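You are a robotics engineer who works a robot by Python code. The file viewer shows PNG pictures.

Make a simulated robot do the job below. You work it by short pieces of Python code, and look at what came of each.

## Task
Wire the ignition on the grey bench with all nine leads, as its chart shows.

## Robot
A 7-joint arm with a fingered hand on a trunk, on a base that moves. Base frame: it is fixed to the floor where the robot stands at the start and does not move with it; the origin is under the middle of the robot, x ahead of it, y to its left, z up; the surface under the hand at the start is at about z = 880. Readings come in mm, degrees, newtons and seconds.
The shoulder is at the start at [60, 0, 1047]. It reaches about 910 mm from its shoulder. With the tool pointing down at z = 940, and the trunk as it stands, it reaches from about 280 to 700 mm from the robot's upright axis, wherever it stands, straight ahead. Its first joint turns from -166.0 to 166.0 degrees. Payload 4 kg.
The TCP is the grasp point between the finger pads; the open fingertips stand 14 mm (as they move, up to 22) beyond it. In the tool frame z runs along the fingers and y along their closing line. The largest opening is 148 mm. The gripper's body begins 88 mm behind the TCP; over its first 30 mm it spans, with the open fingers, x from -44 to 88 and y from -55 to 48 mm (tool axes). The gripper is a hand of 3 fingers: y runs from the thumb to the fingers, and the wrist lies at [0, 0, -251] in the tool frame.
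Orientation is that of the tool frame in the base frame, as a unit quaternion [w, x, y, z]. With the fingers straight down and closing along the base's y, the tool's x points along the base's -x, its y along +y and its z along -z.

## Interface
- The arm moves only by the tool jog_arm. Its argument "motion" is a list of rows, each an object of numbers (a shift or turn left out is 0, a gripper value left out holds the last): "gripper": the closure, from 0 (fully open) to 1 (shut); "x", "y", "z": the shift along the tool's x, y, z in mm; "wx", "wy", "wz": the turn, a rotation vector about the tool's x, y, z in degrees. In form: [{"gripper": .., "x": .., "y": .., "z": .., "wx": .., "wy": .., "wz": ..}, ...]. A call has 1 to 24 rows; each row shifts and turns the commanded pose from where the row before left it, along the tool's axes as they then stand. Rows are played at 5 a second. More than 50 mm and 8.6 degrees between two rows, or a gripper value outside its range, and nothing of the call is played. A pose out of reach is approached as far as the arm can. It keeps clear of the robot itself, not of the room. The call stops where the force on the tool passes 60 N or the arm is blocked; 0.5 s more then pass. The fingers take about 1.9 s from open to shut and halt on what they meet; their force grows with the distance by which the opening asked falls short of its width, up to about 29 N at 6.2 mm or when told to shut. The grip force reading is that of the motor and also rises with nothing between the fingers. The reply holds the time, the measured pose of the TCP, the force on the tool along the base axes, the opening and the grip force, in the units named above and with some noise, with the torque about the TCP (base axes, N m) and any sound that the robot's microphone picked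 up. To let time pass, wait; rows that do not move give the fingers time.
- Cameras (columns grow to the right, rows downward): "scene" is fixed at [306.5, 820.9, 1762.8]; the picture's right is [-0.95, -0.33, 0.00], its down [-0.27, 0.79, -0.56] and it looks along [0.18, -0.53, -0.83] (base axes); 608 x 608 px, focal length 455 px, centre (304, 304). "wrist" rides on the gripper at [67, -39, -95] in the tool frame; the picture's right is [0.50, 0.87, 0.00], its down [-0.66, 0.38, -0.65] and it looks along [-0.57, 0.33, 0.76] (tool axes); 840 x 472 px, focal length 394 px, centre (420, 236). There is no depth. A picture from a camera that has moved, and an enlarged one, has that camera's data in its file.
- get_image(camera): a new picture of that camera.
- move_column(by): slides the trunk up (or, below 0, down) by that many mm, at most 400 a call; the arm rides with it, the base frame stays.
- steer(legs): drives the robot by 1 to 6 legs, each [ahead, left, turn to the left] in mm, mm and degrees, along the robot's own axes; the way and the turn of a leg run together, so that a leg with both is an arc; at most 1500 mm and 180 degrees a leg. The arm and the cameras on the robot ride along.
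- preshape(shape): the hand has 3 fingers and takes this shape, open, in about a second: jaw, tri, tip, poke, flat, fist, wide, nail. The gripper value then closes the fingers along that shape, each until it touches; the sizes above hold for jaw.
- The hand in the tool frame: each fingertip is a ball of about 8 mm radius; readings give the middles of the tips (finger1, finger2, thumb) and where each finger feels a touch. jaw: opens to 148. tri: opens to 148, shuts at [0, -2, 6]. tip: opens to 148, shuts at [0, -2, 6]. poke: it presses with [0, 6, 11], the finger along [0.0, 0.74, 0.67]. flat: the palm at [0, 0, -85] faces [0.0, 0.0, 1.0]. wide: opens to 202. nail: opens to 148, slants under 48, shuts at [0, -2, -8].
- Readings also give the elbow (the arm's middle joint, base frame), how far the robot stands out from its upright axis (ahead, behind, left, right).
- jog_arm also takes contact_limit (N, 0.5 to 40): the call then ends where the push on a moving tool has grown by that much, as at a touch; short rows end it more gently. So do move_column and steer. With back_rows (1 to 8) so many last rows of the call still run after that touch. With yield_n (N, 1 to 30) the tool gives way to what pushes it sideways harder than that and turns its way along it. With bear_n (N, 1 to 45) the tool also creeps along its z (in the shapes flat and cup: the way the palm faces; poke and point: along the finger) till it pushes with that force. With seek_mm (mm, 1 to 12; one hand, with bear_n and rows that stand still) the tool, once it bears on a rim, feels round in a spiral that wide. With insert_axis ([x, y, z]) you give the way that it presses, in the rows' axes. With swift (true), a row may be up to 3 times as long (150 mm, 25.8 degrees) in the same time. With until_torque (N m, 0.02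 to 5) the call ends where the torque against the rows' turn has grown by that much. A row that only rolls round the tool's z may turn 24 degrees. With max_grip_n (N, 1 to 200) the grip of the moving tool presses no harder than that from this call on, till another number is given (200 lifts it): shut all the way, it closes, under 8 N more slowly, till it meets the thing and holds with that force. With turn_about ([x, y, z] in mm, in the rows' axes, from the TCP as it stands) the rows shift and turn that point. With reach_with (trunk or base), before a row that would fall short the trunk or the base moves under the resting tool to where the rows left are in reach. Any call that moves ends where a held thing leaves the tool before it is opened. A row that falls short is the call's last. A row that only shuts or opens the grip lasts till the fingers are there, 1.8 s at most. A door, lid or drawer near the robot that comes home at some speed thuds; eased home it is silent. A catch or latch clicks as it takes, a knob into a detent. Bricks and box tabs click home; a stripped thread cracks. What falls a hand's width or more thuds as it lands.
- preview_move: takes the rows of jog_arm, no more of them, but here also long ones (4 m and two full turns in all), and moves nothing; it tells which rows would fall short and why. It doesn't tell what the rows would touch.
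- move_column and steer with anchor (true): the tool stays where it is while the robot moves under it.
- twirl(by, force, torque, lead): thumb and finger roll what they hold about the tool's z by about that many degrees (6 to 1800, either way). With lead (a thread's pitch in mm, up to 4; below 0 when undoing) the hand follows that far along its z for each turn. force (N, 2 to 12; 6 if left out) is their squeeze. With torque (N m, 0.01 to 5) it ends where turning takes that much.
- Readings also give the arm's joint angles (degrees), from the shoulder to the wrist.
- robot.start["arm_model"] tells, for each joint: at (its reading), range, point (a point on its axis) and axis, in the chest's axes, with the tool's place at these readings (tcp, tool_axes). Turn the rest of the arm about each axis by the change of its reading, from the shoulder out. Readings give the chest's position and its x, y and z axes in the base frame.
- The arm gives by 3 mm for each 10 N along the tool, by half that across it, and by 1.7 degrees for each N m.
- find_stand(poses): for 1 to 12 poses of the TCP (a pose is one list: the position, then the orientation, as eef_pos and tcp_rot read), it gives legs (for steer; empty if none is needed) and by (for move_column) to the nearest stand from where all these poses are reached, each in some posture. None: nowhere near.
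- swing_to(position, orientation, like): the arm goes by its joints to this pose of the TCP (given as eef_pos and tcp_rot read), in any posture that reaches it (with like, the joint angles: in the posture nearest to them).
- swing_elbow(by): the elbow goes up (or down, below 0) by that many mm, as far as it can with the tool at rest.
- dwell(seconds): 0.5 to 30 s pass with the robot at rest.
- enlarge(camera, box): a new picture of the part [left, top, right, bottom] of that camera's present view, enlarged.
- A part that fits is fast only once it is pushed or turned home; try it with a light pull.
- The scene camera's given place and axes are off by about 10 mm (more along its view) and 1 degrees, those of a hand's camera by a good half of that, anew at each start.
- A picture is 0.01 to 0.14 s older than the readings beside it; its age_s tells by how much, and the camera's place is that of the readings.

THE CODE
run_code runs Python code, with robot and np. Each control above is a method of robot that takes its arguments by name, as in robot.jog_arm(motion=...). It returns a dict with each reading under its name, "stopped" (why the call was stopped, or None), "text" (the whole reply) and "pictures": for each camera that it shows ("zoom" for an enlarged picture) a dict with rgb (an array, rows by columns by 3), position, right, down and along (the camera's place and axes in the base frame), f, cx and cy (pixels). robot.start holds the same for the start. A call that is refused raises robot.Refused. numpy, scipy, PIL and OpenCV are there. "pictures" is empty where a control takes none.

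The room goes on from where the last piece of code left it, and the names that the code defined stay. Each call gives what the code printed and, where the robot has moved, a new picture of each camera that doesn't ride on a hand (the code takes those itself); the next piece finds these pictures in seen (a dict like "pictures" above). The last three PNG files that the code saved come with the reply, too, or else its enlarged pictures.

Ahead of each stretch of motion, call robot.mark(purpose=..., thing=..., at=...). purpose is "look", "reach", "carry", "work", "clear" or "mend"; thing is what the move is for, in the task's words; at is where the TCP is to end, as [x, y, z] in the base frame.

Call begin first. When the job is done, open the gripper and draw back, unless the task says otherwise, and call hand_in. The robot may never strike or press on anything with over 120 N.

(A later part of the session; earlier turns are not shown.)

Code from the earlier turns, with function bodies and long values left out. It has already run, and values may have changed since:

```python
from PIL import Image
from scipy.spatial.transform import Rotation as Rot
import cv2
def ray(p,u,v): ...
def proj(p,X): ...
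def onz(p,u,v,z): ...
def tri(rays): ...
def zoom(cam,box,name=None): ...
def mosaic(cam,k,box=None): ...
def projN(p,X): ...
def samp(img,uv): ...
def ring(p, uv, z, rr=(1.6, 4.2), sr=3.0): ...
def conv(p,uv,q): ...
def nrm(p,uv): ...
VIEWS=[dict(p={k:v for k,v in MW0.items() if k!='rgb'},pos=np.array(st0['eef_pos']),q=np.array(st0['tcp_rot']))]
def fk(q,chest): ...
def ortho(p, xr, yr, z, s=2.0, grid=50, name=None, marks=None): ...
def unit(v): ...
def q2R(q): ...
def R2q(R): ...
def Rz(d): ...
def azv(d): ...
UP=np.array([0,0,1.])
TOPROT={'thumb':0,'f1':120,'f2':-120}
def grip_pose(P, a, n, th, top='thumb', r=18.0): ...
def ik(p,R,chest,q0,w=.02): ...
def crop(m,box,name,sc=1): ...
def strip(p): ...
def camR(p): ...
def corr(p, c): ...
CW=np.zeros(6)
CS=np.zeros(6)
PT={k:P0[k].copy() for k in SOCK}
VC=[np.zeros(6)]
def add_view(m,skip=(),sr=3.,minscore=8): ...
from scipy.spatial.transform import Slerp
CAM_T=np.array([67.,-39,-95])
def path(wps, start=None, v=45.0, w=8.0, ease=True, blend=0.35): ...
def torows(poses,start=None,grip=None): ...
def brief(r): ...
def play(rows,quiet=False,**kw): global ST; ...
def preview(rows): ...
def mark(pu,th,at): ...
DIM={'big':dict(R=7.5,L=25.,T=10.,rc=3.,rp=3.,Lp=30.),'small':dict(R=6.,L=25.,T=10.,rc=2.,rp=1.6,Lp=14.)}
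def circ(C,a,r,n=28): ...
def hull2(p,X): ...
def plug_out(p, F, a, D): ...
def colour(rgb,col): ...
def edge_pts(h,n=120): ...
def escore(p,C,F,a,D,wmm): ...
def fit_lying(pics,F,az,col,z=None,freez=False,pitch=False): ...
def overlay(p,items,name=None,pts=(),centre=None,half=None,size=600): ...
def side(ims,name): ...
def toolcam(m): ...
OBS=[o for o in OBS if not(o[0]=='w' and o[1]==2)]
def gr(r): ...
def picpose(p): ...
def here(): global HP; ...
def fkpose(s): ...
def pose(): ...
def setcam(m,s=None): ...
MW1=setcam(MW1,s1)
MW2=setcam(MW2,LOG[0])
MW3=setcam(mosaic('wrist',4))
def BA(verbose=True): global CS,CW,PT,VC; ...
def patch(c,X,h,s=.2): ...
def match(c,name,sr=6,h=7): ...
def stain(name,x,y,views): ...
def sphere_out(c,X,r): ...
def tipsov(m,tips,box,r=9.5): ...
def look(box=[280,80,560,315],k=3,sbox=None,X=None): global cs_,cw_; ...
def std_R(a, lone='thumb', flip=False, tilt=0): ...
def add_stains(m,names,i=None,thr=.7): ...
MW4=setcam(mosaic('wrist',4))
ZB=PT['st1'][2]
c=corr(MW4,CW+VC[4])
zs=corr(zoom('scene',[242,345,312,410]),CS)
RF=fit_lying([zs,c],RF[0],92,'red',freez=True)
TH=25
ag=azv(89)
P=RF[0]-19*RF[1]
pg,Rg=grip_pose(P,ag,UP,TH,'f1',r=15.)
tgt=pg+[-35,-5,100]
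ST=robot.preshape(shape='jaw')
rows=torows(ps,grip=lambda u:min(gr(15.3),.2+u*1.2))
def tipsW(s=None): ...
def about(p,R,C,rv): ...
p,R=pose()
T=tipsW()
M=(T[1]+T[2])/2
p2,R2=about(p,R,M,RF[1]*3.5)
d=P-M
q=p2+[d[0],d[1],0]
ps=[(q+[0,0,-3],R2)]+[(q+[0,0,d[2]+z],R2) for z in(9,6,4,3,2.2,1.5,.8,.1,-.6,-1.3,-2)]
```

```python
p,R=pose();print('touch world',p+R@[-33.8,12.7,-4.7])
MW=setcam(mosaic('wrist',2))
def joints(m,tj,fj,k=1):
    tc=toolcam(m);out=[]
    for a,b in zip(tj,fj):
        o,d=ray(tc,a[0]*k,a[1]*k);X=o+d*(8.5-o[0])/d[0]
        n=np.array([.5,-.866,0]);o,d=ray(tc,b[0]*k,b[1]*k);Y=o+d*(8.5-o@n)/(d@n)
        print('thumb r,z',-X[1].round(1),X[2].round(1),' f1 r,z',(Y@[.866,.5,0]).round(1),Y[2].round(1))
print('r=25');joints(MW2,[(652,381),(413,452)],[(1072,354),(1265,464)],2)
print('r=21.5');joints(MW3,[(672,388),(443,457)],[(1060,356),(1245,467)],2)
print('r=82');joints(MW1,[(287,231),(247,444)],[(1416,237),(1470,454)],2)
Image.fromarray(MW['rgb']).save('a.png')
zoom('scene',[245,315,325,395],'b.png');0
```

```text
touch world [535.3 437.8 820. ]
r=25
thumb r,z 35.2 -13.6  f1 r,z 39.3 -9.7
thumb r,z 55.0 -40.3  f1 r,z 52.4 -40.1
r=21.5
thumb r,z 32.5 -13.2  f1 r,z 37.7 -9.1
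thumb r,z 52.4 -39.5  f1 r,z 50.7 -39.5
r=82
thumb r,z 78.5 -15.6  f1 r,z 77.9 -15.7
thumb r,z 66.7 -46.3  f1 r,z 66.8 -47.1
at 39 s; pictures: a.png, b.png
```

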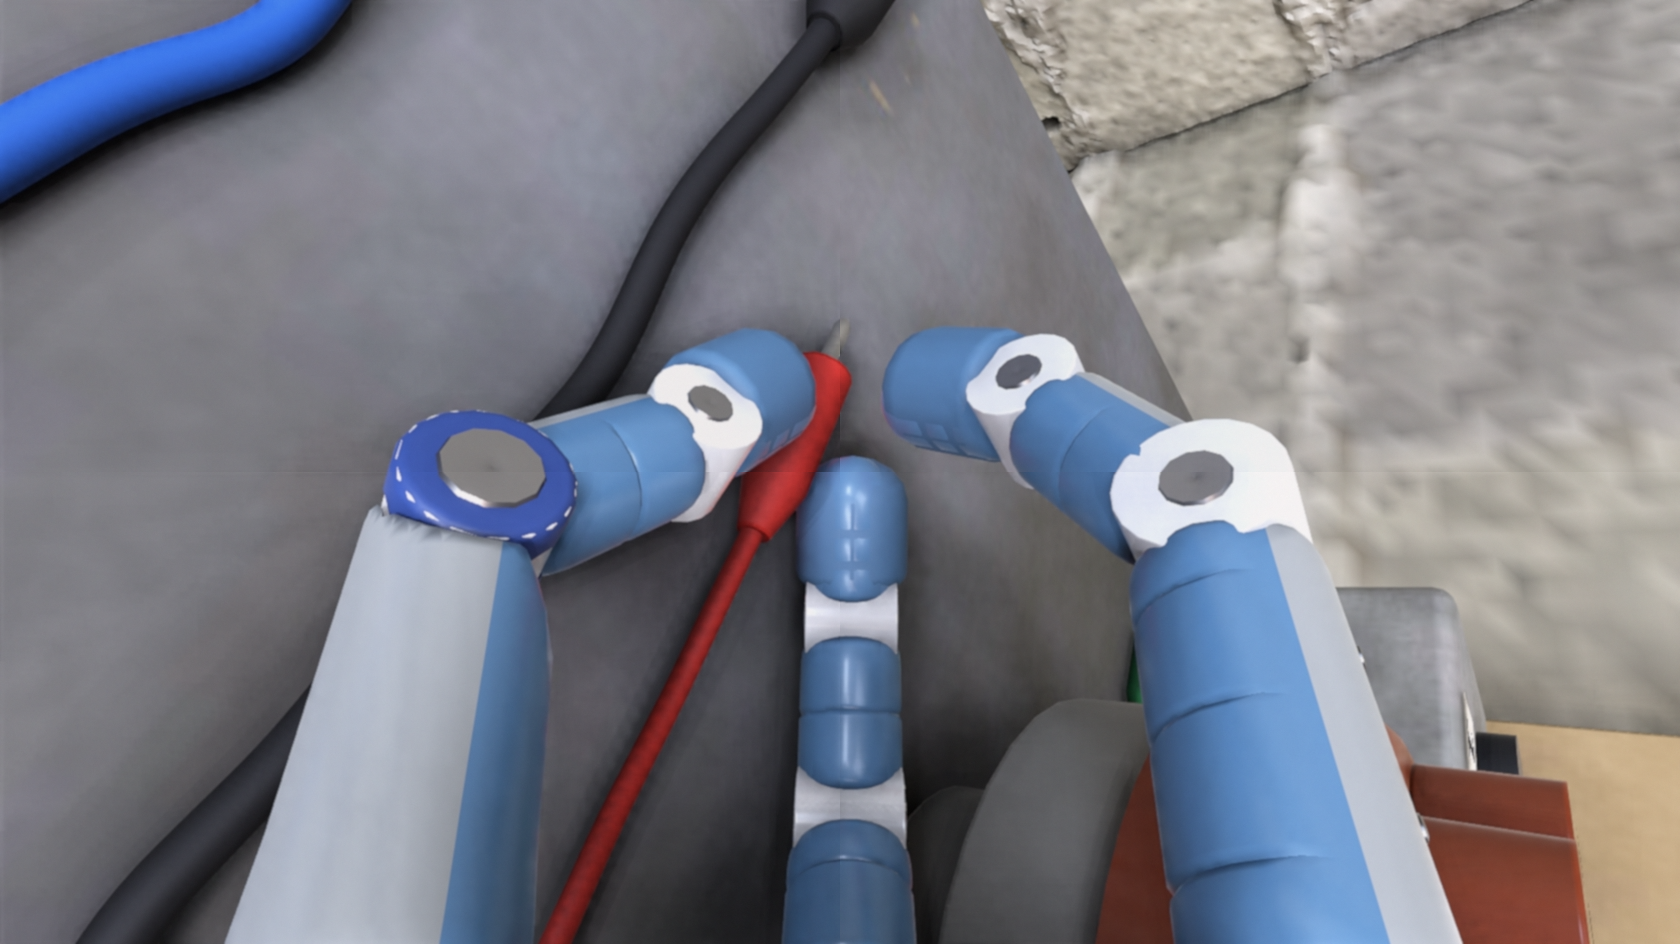

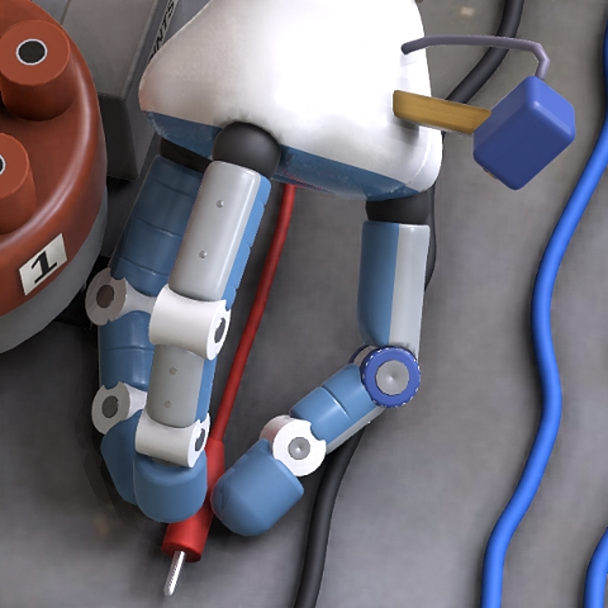

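```python
def pinch_pose(M,a,n,th,top,tips=None,roll=0):
    tips=np.array(tips or ST['fingertips']);i={'thumb':(0,1),'f1':(1,2),'f2':(0,2)}[top]
    _,R=grip_pose(M,a,n,th,top);R=Rot.from_rotvec(np.radians(roll)*a).as_matrix()@R
    return np.array(M)-R@tips[list(i)].mean(0),R
T=tipsW();M=(T[1]+T[2])/2
w1=pinch_pose(M+[-8,0,.3],azv(88),UP,30,'f1',roll=3.5)
w2=pinch_pose(M+[-8.5,0,-1.5],azv(87),UP,38,'f1',roll=4.5)
mark('mend','red lead, left plug',w2[0])
r=play(torows(path([w1,w2],v=4,w=3.5)),contact_limit=4)
print(pose()[0],tipsW().round(1).tolist())
look()
RF=fit_lying([cs_,cw_],RF[0]+[-7,0,0],90,'red')
side([overlay(q,[(*RF,DIM['small'])],centre=RF[0]-15*RF[1],half=45) for q in(cw_,cs_)],'a.png')
```

```text
t 40.5 pos [501.6, 453.8, 838.3] q [-0.239, 0.486, 0.756, 0.368] F [1.2, -0.1, 2.3] M [-0.02, -0.07, 0.01] w 14.6 gf 0.1 stop None
  tips [[13.1, 7.2, 6.0], [-13.3, 8.6, 5.7], [1.1, -16.0, 6.0]] J [-12.8, 46.1, -2.6, 103.7, 77.7, 54.5, -76.2]
  > touch: [-, [-18.4, 6.0, 10.2], -]
  > joints allow a turn about the tool's z of: [250.0, -100.0]
[501.1 454.5 838.7] [[502.2, 468.4, 846.8], [514.4, 453.8, 828.4], [486.0, 455.7, 830.7]]
red face [500.4 474.2 825. ] az 92.0 pitch 0.0 score 0.33
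at 41 s; pictures: scene, a.png
```

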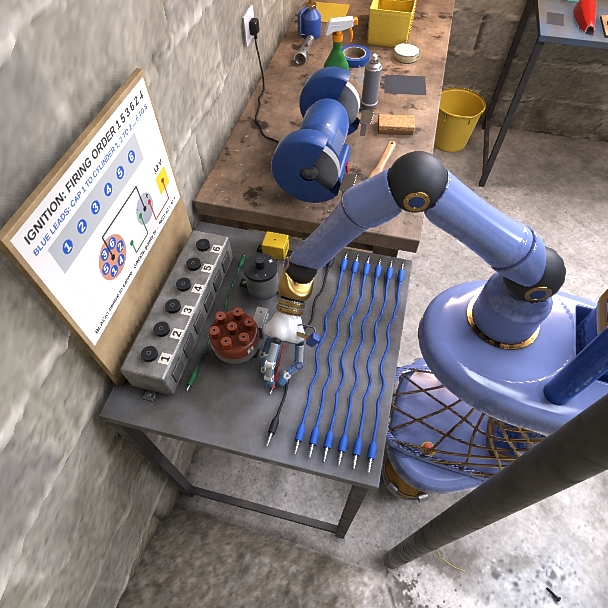

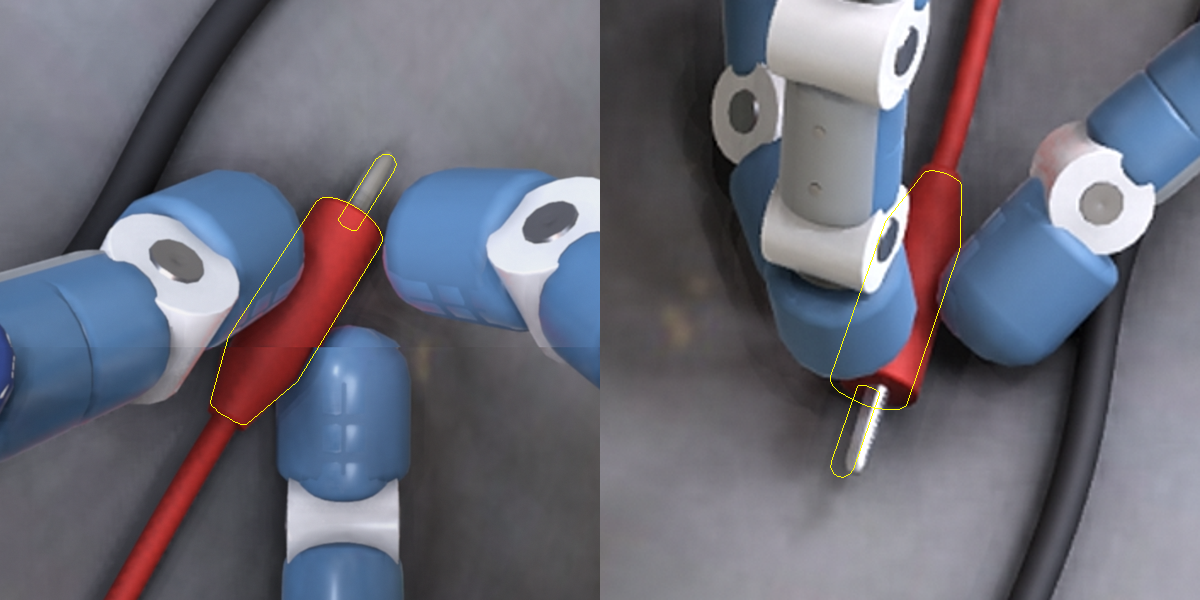

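```python
p,R=pose()
mark('mend','red lead, left plug',p)
rows=torows([(p+[0,0,-.3],R)],grip=1.)+[dict(),dict(),dict(),dict()]
r=play(rows,max_grip_n=8)
print(pose()[0],tipsW().round(1).tolist())
look()
side([overlay(q,[(*RF,DIM['small'])],centre=RF[0]-15*RF[1],half=45) for q in(cw_,cs_)],'a.png')
```

```text
t 42.5 pos [501.5, 454.5, 838.0] q [-0.241, 0.486, 0.756, 0.366] F [0.1, -0.3, 0.3] M [0.0, 0.06, -0.01] w 5.8 gf 5.8 stop None
  tips [[3.6, 1.9, 4.8], [-9.7, 8.1, 5.8], [0.5, -11.3, 6.2]] J [-12.8, 46.2, -2.6, 103.6, 77.7, 54.5, -76.2]
  > mean force: [-0.58, -0.5, 0.7]
  > touch: [-, [-8.4, 1.7, 6.6], [-2.3, -6.8, 7.3]]
  > joints allow a turn about the tool's z of: [250.0, -100.0]
[501.5 454.6 838.2] [[501.7, 460.9, 838.4], [512.8, 455.9, 830.2], [491.0, 456.9, 831.1]]
at 43 s; pictures: scene, a.png
```

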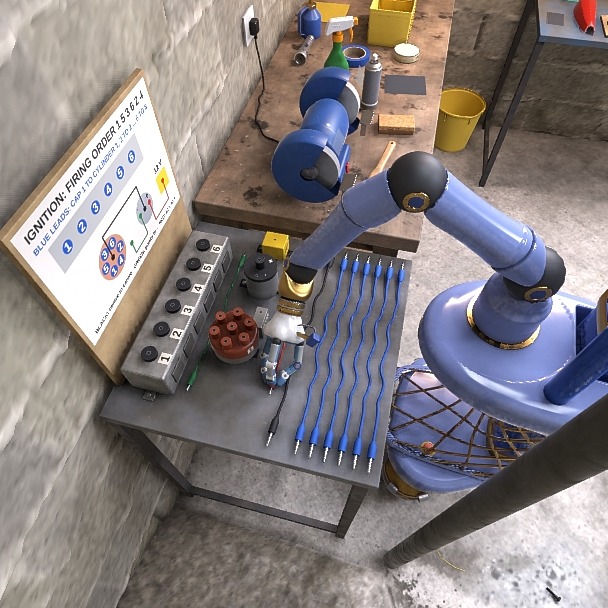

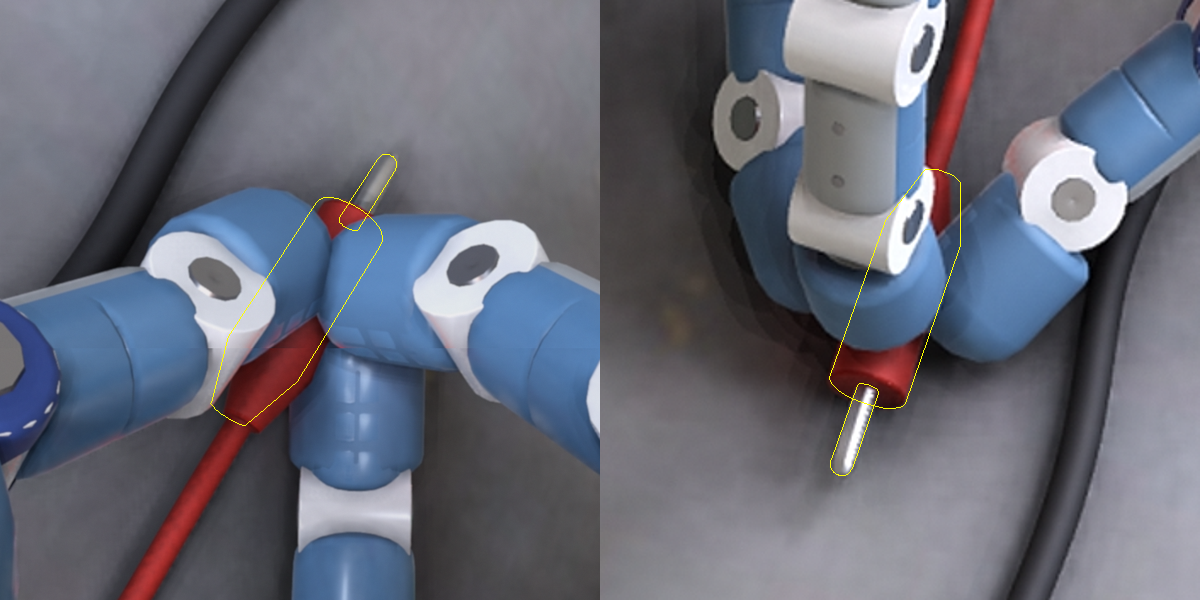

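```python
p,R=pose()
mark('carry','red lead, left plug',p+[0,0,25])
r=play(torows([(p+[0,0,z],R) for z in(2,6,12,19,25)]))
print(pose()[0],tipsW().round(1).tolist())
look()
side([overlay(q,[(RF[0]+[0,0,25],RF[1],DIM['small'])],centre=RF[0]-15*RF[1]+[0,0,25],half=45) for q in(cw_,cs_)],'a.png')
```

```text
t 43.9 pos [500.6, 453.9, 863.9] q [-0.24, 0.486, 0.756, 0.366] F [0.2, -0.8, -0.1] M [-0.02, 0.0, 0.01] w 5.9 gf 5.9 stop None
  tips [[3.0, 1.5, 3.0], [-9.7, 8.1, 5.8], [0.5, -11.3, 6.2]] J [-13.1, 42.9, -3.0, 104.1, 75.7, 55.3, -72.8]
  > touch: [-, [-7.9, 2.6, 6.1], [-2.8, -7.4, 7.1]]
  > joints allow a turn about the tool's z of: [240.0, -100.0]
[501.5 454.5 862.9] [[501.6, 458.9, 863.7], [512.8, 455.7, 854.9], [490.9, 456.7, 855.8]]
at 44 s; pictures: scene, a.png
```

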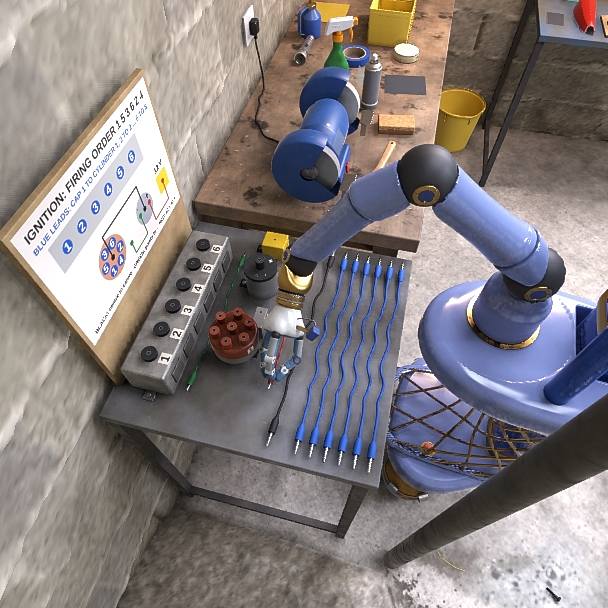

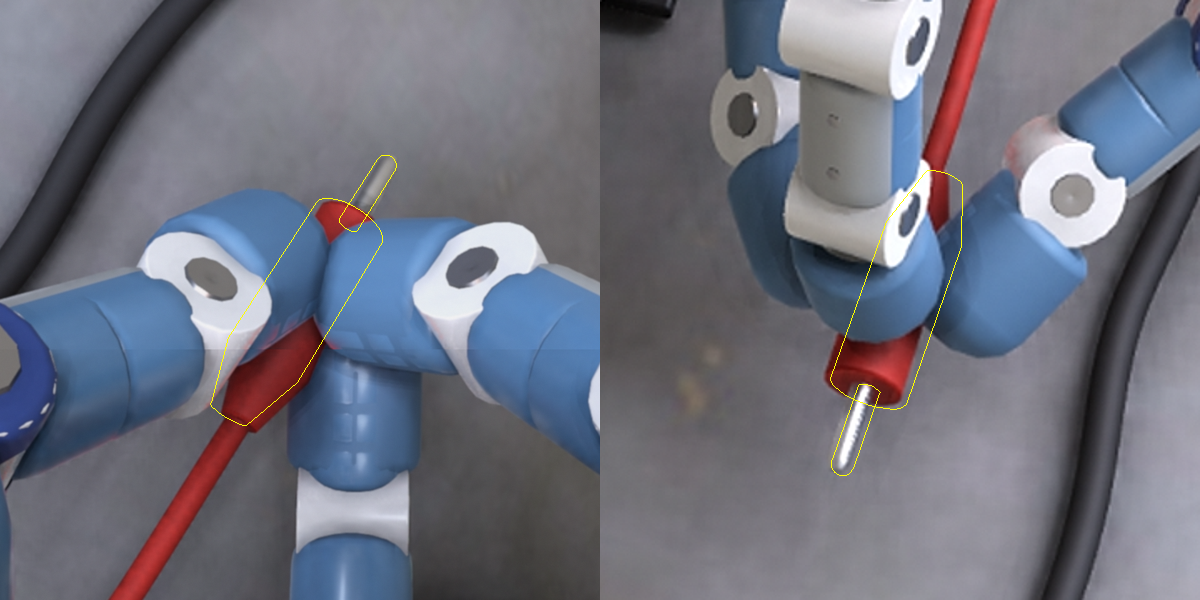

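```python
p,R=pose()
HF=R.T@(RF[0]+[.5,0,25]-p);HA=R.T@azv(93)     # the plug's face and axis in the tool frame
print(HF,HA)
def ins_pose(F,lean,top,a=-UP):
    # tool pose that puts the held plug's face at F with its axis along a, the hand leaning towards azimuth lean
    nt=Rz(TOPROT[top])@[0,-1,0];nt=-(np.array([0,0,1.])-HA*HA[2]);nt=unit(nt)
    n=azv(lean);n=unit(n-a*(n@a))
    Rr=np.stack([a,n,np.cross(a,n)],1)@np.stack([HA,nt,np.cross(HA,nt)],1).T
    return np.array(F)-Rr@HF,Rr
def rmix(A,B,u): return Slerp([0,1],Rot.from_matrix([A,B]))(u).as_matrix()
def simq(ps,every=3):
    q=np.array(ST['joint angles']);ch=np.array(ST['chest position'])
    for i,(p,R) in enumerate(ps):
        q,e=ik(p,R,ch,q)
        if i%every==0 or i==len(ps)-1: print(p,q.round(),round(e,1),'elbow',fk(q,ch)[2][3],'wrist',p-251*R[:,2],'cam',p+R@CAM_T)
hov=ins_pose(PT['12V']+[0,0,14+22],178,'f1')
wps=[(np.array([485,415,940.]),rmix(R,hov[1],.12)),(np.array([480,270,1010.]),rmix(R,hov[1],.55)),(np.array([570,130,985.]),rmix(R,hov[1],.93)),hov]
ps=path(wps,v=30,w=7);rows=torows(ps);print(len(rows));simq(ps);preview(rows)
```

```text
[ 2.   0.4 23.5] [0.6 0.2 0.8]
21
[498.8 447.9 875.6] [-13.  40.  -4. 105.  73.  55. -72.] 0.0 elbow [ 288.2  226.7 1279.4] wrist [ 501.1  254.1 1035. ] cam [435.1 401.4 969.5]
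[485.1 405.  943.3] [-16.  27.  -9. 107.  58.  57. -68.] 0.0 elbow [ 229.2  218.5 1329.1] wrist [ 486.8  238.9 1131.5] cam [ 413.7  363.3 1033.9]
[482.6 345.9 973.4] [-18.  19. -14. 108.  42.  56. -73.] 0.0 elbow [ 188.3  208.9 1352.8] wrist [ 470.6  222.5 1191.6] cam [ 401.   308.  1056.7]
[483.9 285.9 999.1] [-19.  12. -16. 110.  27.  51. -80.] 0.0 elbow [ 148.8  196.5 1369.1] wrist [ 444.6  206.6 1233.9] cam [ 393.4  248.  1072.6]
[ 510.5  222.6 1001.5] [-18.  10. -18. 112.  18.  42. -92.] 0.0 elbow [ 138.1  189.  1372.7] wrist [ 433.7  183.  1237.2] cam [ 413.6  181.1 1064.2]
[552.3 157.5 989.9] [ -12.   12.  -17.  115.   17.   27. -113.] 0.0 elbow [ 151.1  182.3 1369.2] wrist [ 432.8  147.9 1210.4] cam [ 452.4  108.9 1041.8]
[597.3 110.9 946.9] [   7.   20.   -1.  115.   26.   10. -138.] 0.0 elbow [ 196.3  152.8 1350.6] wrist [ 448.7  114.4 1149.2] cam [497.4  56.2 992.3]
[613.1  99.9 925. ] [  15.   24.    6.  114.   26.    5. -143.] 0.0 elbow [ 216.3  132.5 1338. ] wrist [ 458.3  105.3 1122.6] cam [513.4  43.8 969.1]
preview: every row is in reach
fingertips at the last pose, as now bent (base frame): [[612.0, 100.0, 921.0], [623.0, 110.0, 924.0], [620.0, 89.0, 923.0]]
at 44 s; pictures: scene
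```

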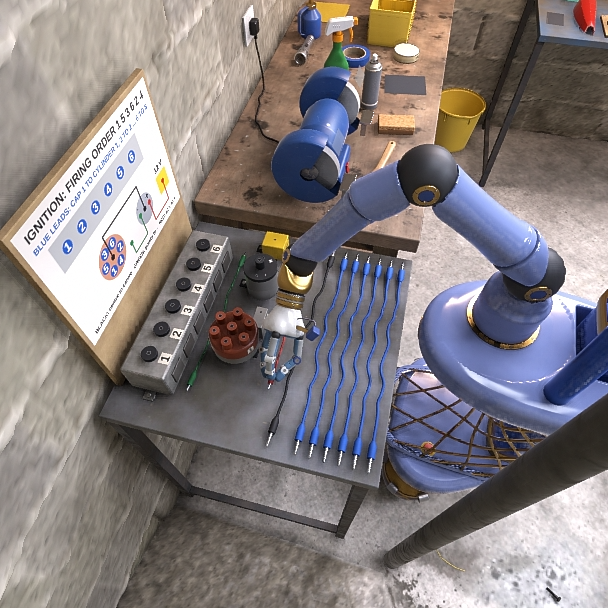

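```python
mark('carry','red lead, plug for the 12 V socket',hov[0])
r=play(rows)
print(pose()[0],hov[0],tipsW().round(1).tolist())
def held():
    p,R=pose();return p+R@HF,R@HA
look(box=[280,0,560,315],X=held()[0])
F,a=held()
side([overlay(q,[(F,a,DIM['small'])],pts=[PT['12V']],centre=F+10*a,half=40) for q in(cw_,cs_)],'a.png')
Image.fromarray(robot.get_image(camera='wrist')['pictures']['wrist']['rgb']).save('b.png')
zoom('scene',[225,190,365,330],'c.png');0
```

```text
t 48.8 pos [612.9, 99.2, 924.0] q [0.321, -0.147, 0.934, -0.06] F [0.4, 0.0, -0.3] M [0.02, 0.01, -0.01] w 6.2 gf 3.8 stop None
  tips [[3.0, 1.5, 3.0], [-9.9, 7.1, 5.4], [0.5, -11.3, 6.2]] J [14.9, 24.6, 6.9, 113.7, 28.0, 4.6, -144.9]
  > touch: [-, [-8.1, 2.9, 6.0], [-2.5, -6.1, 6.9]]
  > joints allow a turn about the tool's z of: [360.0, -120.0]
[613.1 100.2 924. ] [613.1  99.9 925. ] [[612.3, 100.7, 919.6], [622.2, 110.0, 924.0], [619.2, 89.2, 921.2]]
at 49 s; pictures: scene, a.png, b.png, c.png
```

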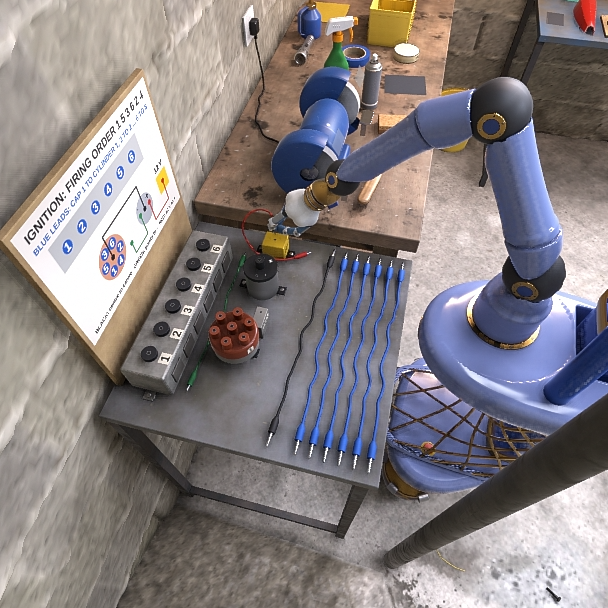

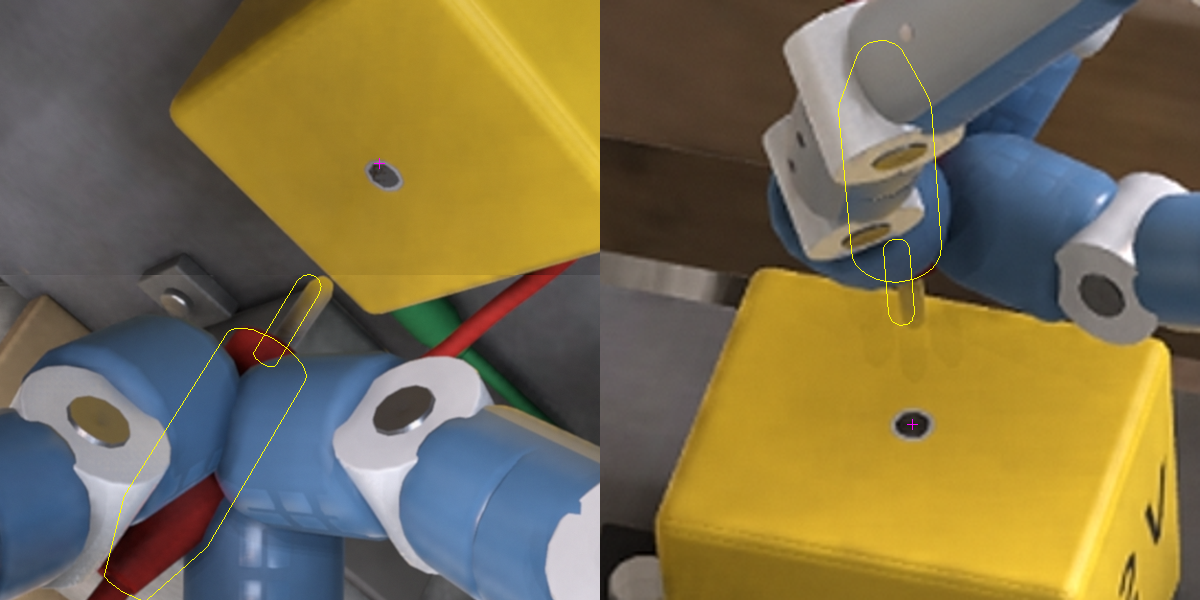

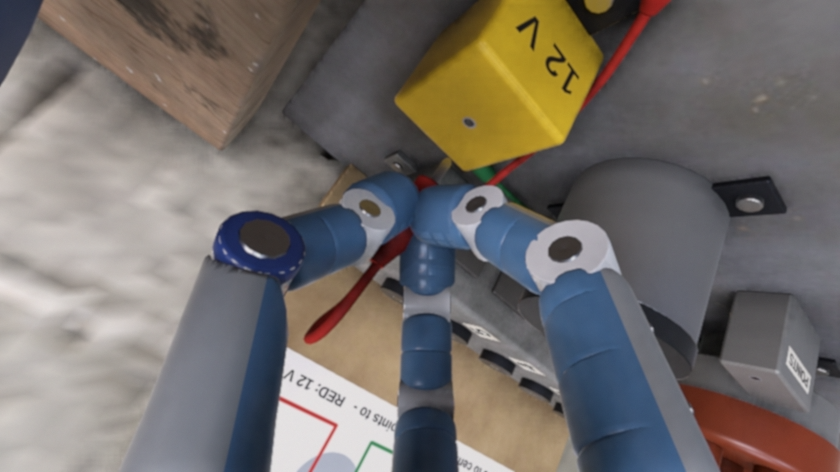

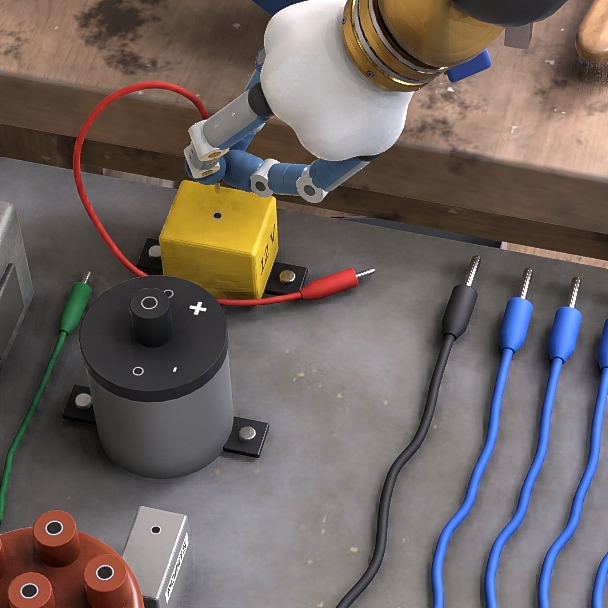

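```python
p,R=pose();F,a=held()
Rt=Rot.from_rotvec(np.radians(42)*np.cross(UP,azv(125))).as_matrix()@R
print(Rt@HA,Rt[:,2])
wps=[(np.array([585,125,1020.]),rmix(R,Rt,.45)),(np.array([560,150,1100.]),rmix(R,Rt,.9)),(np.array([545,230,1105.]),Rt)]
ps=path(wps,v=24,w=6);rows=torows(ps);print(len(rows));simq(ps);preview(rows)
```

```text
[ 0.4 -0.5 -0.7] [ 0.9 -0.4 -0.3]
13
[609.9 103.1 935. ] [  12.   23.    4.  115.   28.    3. -144.] 0.0 elbow [ 208.2  141.8 1343.6] wrist [ 450.8  113.5 1128.9] cam [509.3  48.  978.4]
[ 590.5  120.2 1001.1] [ -32.   14.  -37.  123.   33.   -3. -146.] 0.0 elbow [ 154.5  212.2 1365.7] wrist [ 407.8  164.4 1167.5] cam [ 484.5   72.9 1040.6]
[ 570.5  139.5 1066.4] [ -83.   19.  -85.  129.   44.   -8. -154.] 0.0 elbow [  98.3  280.6 1363.5] wrist [ 366.3  214.4 1191.7] cam [ 459.2   99.8 1099. ]
[ 553.7  183.6 1102.1] [ -99.   34.  -97.  131.   50.   -7. -153.] 0.0 elbow [  54.9  359.6 1328.5] wrist [ 338.9  273.7 1195.6] cam [ 439.5  148.  1128.9]
[ 545.  230. 1105.] [-103.   48.  -99.  129.   55.    0. -149.] 0.0 elbow [  29.9  420.4 1276. ] wrist [ 328.   323.2 1190. ] cam [ 430.1  195.3 1130.3]
preview: every row is in reach
fingertips at the last pose, as now bent (base frame): [[546.0, 228.0, 1101.0], [555.0, 239.0, 1104.0], [551.0, 221.0, 1112.0]]
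at 49 s; pictures: scene
```

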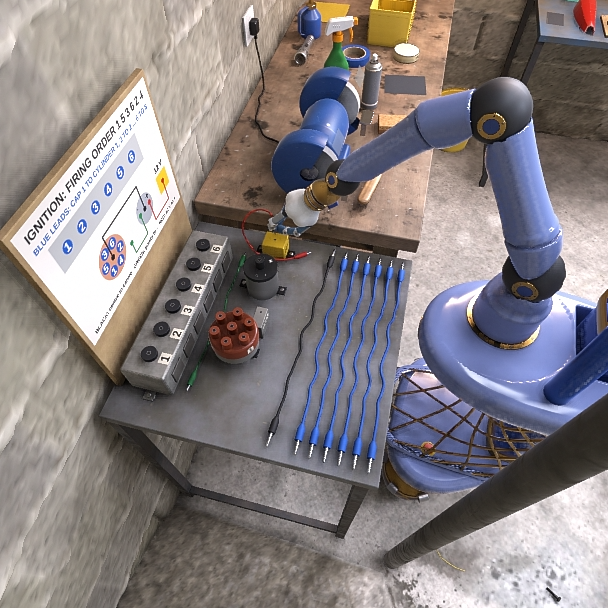

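```python
Rt=Rot.from_euler('yx',[14,-32],degrees=True).as_matrix()@R
print(Rt@HA,Rt[:,2])
wps=[(np.array([580,125,1015.]),rmix(Rot.from_euler('y',12,degrees=True).as_matrix()@R,Rt,.35)),(np.array([520,150,1095.]),rmix(R,Rt,.9)),(np.array([490,215,1100.]),Rt)]
ps=path(wps,v=24,w=6);rows=torows(ps);print(len(rows));simq(ps);preview(rows)
```

```text
[-0.2 -0.5 -0.8] [ 0.4 -0.5 -0.8]
13
[609.1 103.2 934.9] [   6.   23.   -2.  113.   25.    8. -140.] 0.0 elbow [ 211.5  152.3 1342.7] wrist [ 459.6  112.6 1136.3] cam [510.5  48.2 982.7]
[584.8 120.9 999.8] [ -22.   18.  -28.  107.   -0.   29. -112.] 0.0 elbow [ 177.5  206.5 1357.8] wrist [ 467.9  162.6 1218. ] cam [ 494.3   75.9 1069.2]
[ 547.8  138.4 1058. ] [-38.  10. -35. 107. -24.  43. -92.] 0.0 elbow [ 132.1  211.6 1372.4] wrist [ 440.   222.9 1268.3] cam [ 459.9  108.8 1138.2]
[ 510.   171.7 1096.7] [-48.   5. -32. 108. -40.  56. -78.] 0.0 elbow [ 102.6  203.7 1379.4] wrist [ 404.   289.2 1291.5] cam [ 422.6  155.7 1181.2]
[ 490.  215. 1100.] [-53.   5. -28. 107. -41.  63. -73.] 0.0 elbow [ 101.   212.7 1378.7] wrist [ 387.6  340.1 1292. ] cam [ 403.9  202.5 1186.4]
preview: every row is in reach
fingertips at the last pose, as now bent (base frame): [[488.0, 213.0, 1097.0], [500.0, 222.0, 1093.0], [496.0, 204.0, 1103.0]]
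at 49 s; pictures: scene
```

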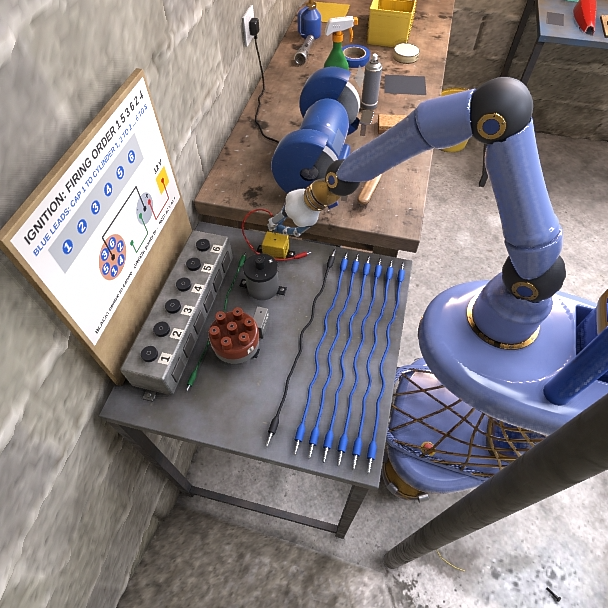

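```python
def ring2(c,X,r0,sr=3.):
    # ring match by normalised correlation, for close views
    g=c['rgb'].astype(np.float32).min(2);s=.1;n=int((sr+r0+1.2)/s);ax=np.arange(-n,n+1)*s
    G=np.stack(list(np.meshgrid(ax,ax))+[np.zeros((2*n+1,2*n+1))],-1)+X
    T=samp(g,projN(c,G)).astype(np.float32);T=cv2.GaussianBlur(T,(0,0),1.)-cv2.GaussianBlur(T,(0,0),7.)
    m=int((r0+1.2)/s);k=np.arange(-m,m+1)*s;R=np.hypot(*np.meshgrid(k,k));t=(np.exp(-((R-r0)/.35)**2)-.39*np.exp(-((R-r0)/.9)**2)).astype(np.float32)
    M=cv2.matchTemplate(T,t,cv2.TM_CCOEFF_NORMED);j,i=np.unravel_index(M.argmax(),M.shape)
    return X+[ax[i+m],ax[j+m],0],float(M.max())
def r0of(k): return 2.6 if k in('12V','plus','minus','pts') else 4.0
def close_view(names,thr=.5):
    m=None;i=len(VIEWS);got=0
    base=setcam(robot.get_image(camera='wrist')['pictures']['wrist']);c=corr(base,CW)
    for k in names:
        u=proj(c,PT[k])
        if (PT[k]-c['position'])@c['along']<20 or not(10<u[0]<830 and 10<u[1]<462): continue
        x0=float(np.clip(u[0]-70,0,700));y0=float(np.clip(u[1]-39.3,0,393.3))
        z=corr(setcam(zoom('wrist',[x0,y0,x0+140,y0+78.6])),CW);X,s=ring2(z,PT[k],r0of(k),4.)
        print(k,round(s,2),X-PT[k])
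        if s>thr: OBS.append(('w',i,k,nrm(z,proj(z,X))));got+=1
    if got: VIEWS.append(dict(p=strip(base)))
close_view(['12V','pts'])
mark('mend','red lead, to lay its free end in the open',wps[-1][0])
r=play(rows)
zoom('scene',[225,170,385,380],'a.png')
Image.fromarray(setcam(mosaic('wrist',2))['rgb']).save('b.png')
```

```text
12V 0.94 [1.1 2.2 0. ]
pts 0.2 [ 2.8 -2.9  0. ]
t 51.9 pos [488.7, 214.2, 1100.2] q [0.154, -0.207, 0.916, -0.307] F [0.9, 0.2, -0.1] M [0.02, 0.01, 0.01] w 4.2 gf 4.1 stop None
  tips [[2.7, 1.3, 3.8], [-9.9, 7.1, 5.4], [0.5, -11.3, 6.2]] J [-76.3, 7.8, -54.0, 107.1, -37.1, 61.3, -76.1]
  > touch: [-, [-6.6, 1.8, 6.6], [-2.4, -5.9, 6.3]]
  > joints allow a turn about the tool's z of: [330.0, -100.0]
at 52 s; pictures: scene, a.png, b.png
```

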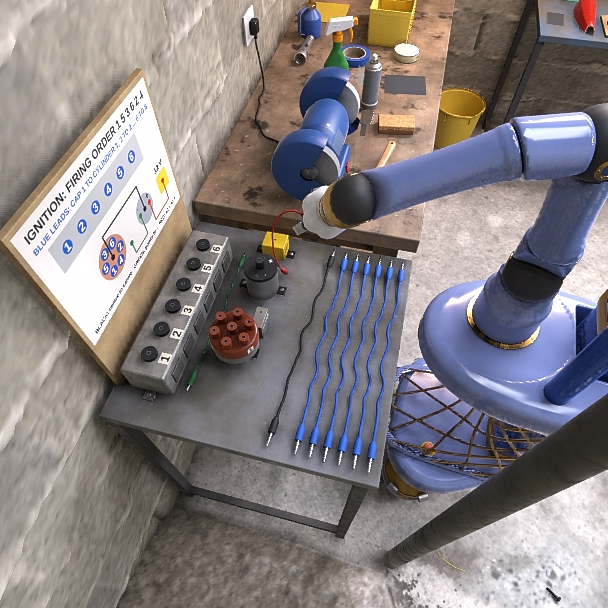

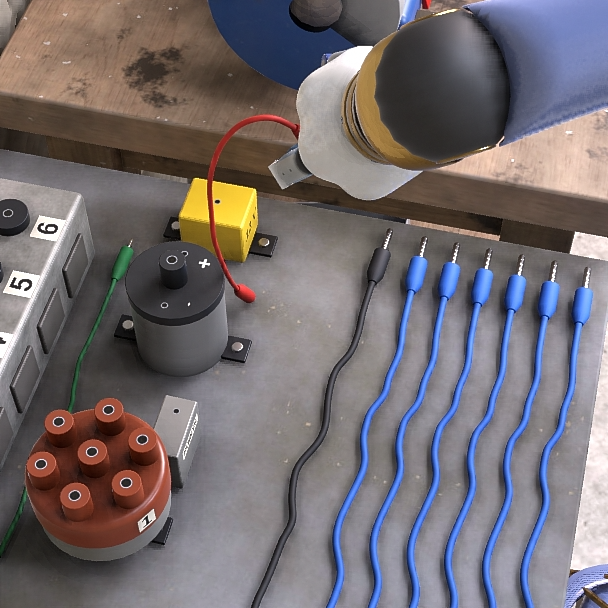

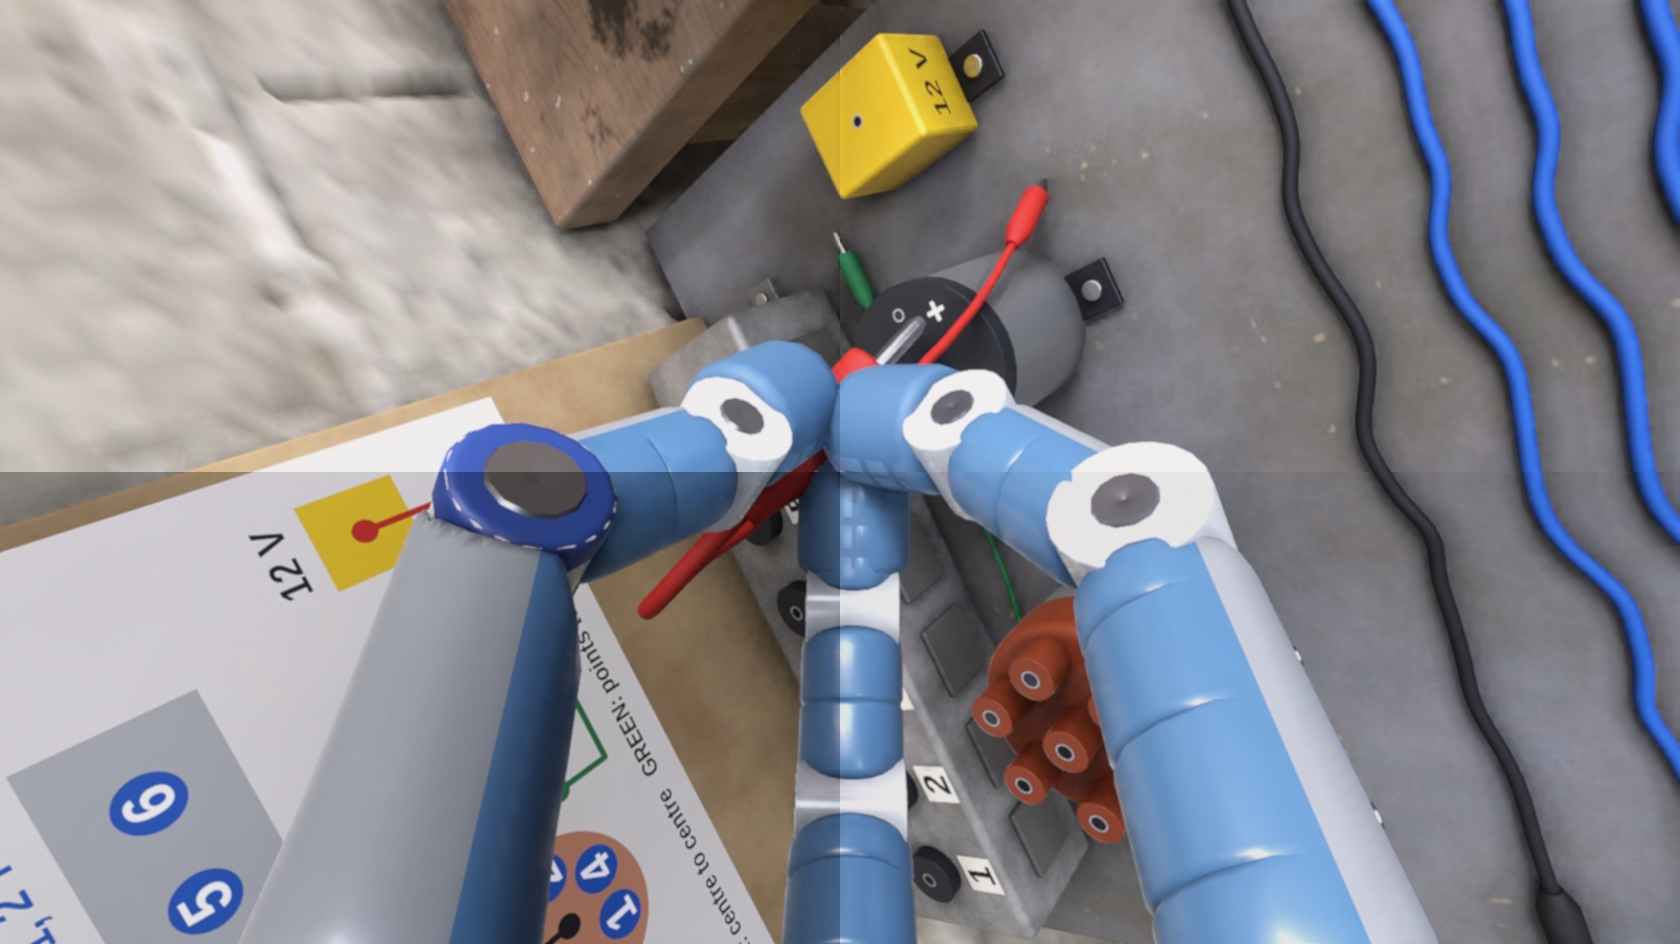

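```python
zs=corr(zoom('scene',[225,170,385,380]),CS);MW=setcam(mosaic('wrist',2));c=corr(MW,CW)
print('face',tri([ray(zs,251,299),ray(c,1038,192)]));print('rear',tri([ray(zs,237,289),ray(c,1015,243)]))
close_view(['12V','plus','cap4','cap2','capc','cap6','cap3','cy1'])
VSIG=np.array([.8,.8,.8,.08,.08,.08]);BA()
```

```text
face (array([573.5, 164.1, 828.5]), [0.8353320672763378, 0.8353320672763903])
rear (array([577.5, 182.3, 861.7]), [0.6741837610918016, 0.6741837610919473])
12V 0.87 [0.4 1.  0. ]
plus 0.91 [0.4 1.  0. ]
cap4 0.19 [ 2.7 -0.2  0. ]
cap2 0.89 [0.1 1.1 0. ]
capc 0.87 [0.1 1.3 0. ]
cap6 0.88 [0.3 1.3 0. ]
cap3 0.86 [0.2 1.4 0. ]
cy1 0.79 [0.8 2.1 0. ]
rms 0.18 []
CW [-0.52, -2.27, -8.39, -0.19, -0.25, -0.33] [0.68, 0.7, 0.84, 0.11, 0.09, 0.12]
CS [0.71, 14.08, -2.65, 0.06, 0.21, 0.89]
VC [[-0.18, 0.18, -0.03, -0.0, -0.02, -0.01], [-0.07, -0.35, -0.02, 0.01, -0.0, 0.0], [0.35, 0.14, -0.23, 0.0, 0.02, -0.03], [-0.34, -0.74, -0.15, 0.02, -0.01, -0.0], [-0.05, -0.07, 0.06, 0.03, -0.0, 0.02]]
{'12V': [625.9, 99.7, 869.7], 'plus': [619.3, 191.4, 904.6], 'minus': [615.4, 247.3, 904.5], 'coilc': [617.5, 219.4, 929.5], 'pts': [580.2, 320.0, 869.5], 'capc': [609.2, 404.4, 924.6], 'cap4': [577.8, 383.1, 924.6], 'cap2': [611.9, 366.4, 924.6], 'cap6': [643.4, 387.8, 924.6], 'cap3': [640.7, 425.7, 924.6], 'cap5': [606.6, 442.3, 924.6], 'cap1': [575.0, 421.0, 924.6], 'cy5': [769.4, 265.4, 914.7], 'cy4': [765.0, 327.3, 914.7], 'cy3': [760.6, 389.1, 914.7], 'cy2': [756.2, 451.0, 914.7], 'cy1': [751.7, 512.9, 914.7], 'cy6': [773.9, 203.6, 914.7], 'st1': [532.0, 467.6, 819.3], 'st2': [486.7, 548.0, 819.3]}
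at 52 s; pictures: 291_zoom.png, 292_zoom.png, 293_zoom.png
```

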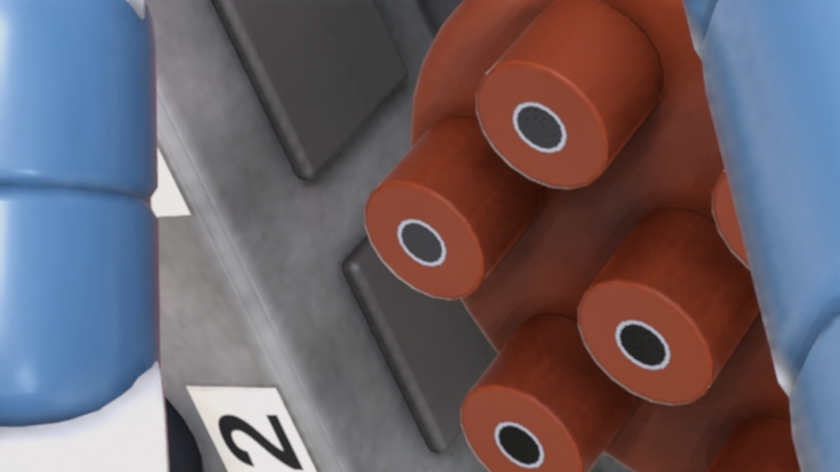

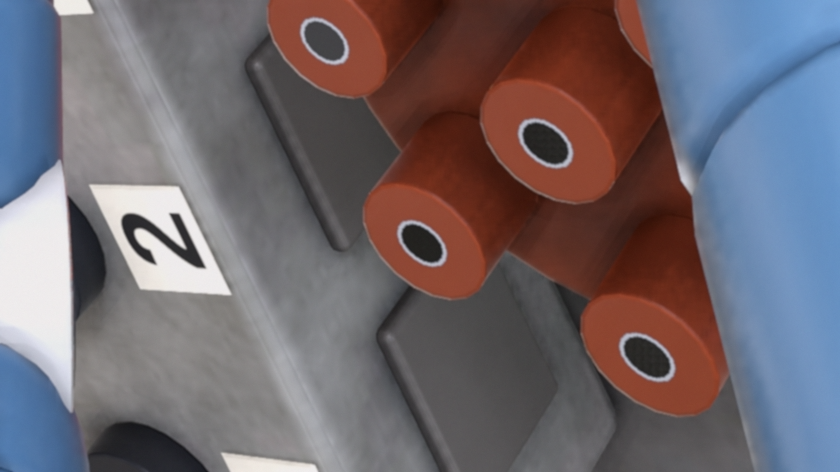

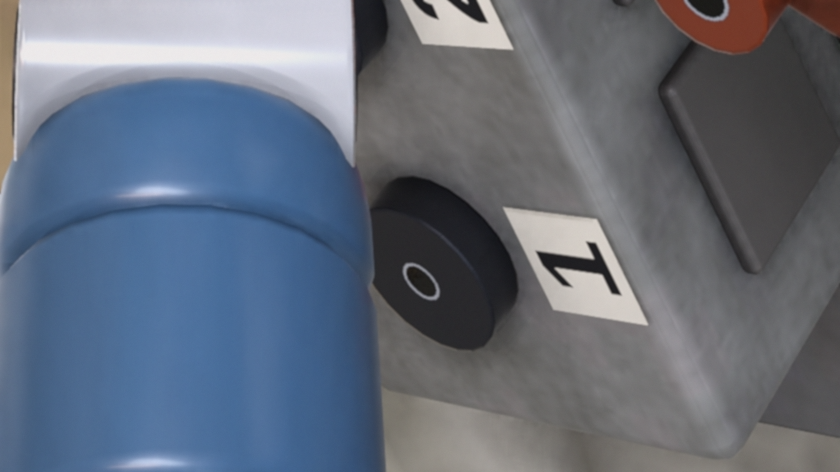

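```python
p,R=pose()
Rt2=Rot.from_euler('y',-10,degrees=True).as_matrix()@R
wps=[(np.array([455,225,1135.]),rmix(R,Rt2,.4)),(np.array([445,275,1140.]),Rt2)]
ps=path(wps,v=16,w=6);rows=torows(ps)+[dict(),dict()]
mark('mend','red lead, to lay its free end in the open',wps[-1][0])
r=play(rows)
zs=corr(zoom('scene',[225,170,385,380],'a.png'),CS);MW=setcam(mosaic('wrist',2));c=corr(MW,CW)
Image.fromarray(MW['rgb']).save('b.png')
```

```text
t 53.0 pos [481.2, 215.9, 1108.8] q [0.162, -0.203, 0.915, -0.309] F [-0.5, 0.1, 0.4] M [0.02, 0.0, 0.05] w 0.0 gf 4.7 stop stopped in row 3: the held thing left the tool; the commanded pose is now the measured one
  tips [[4.4, 3.8, 6.7], [-8.5, 3.5, 7.6], [0.2, -8.0, 6.9]] J [-78.5, 4.9, -53.6, 108.2, -40.3, 63.4, -72.9]
  > joints allow a turn about the tool's z of: [330.0, -100.0]
  > heard: thud
  > stopped in row 3: the held thing left the tool; the commanded pose is now the measured one
at 53 s; pictures: scene, a.png, b.png
```

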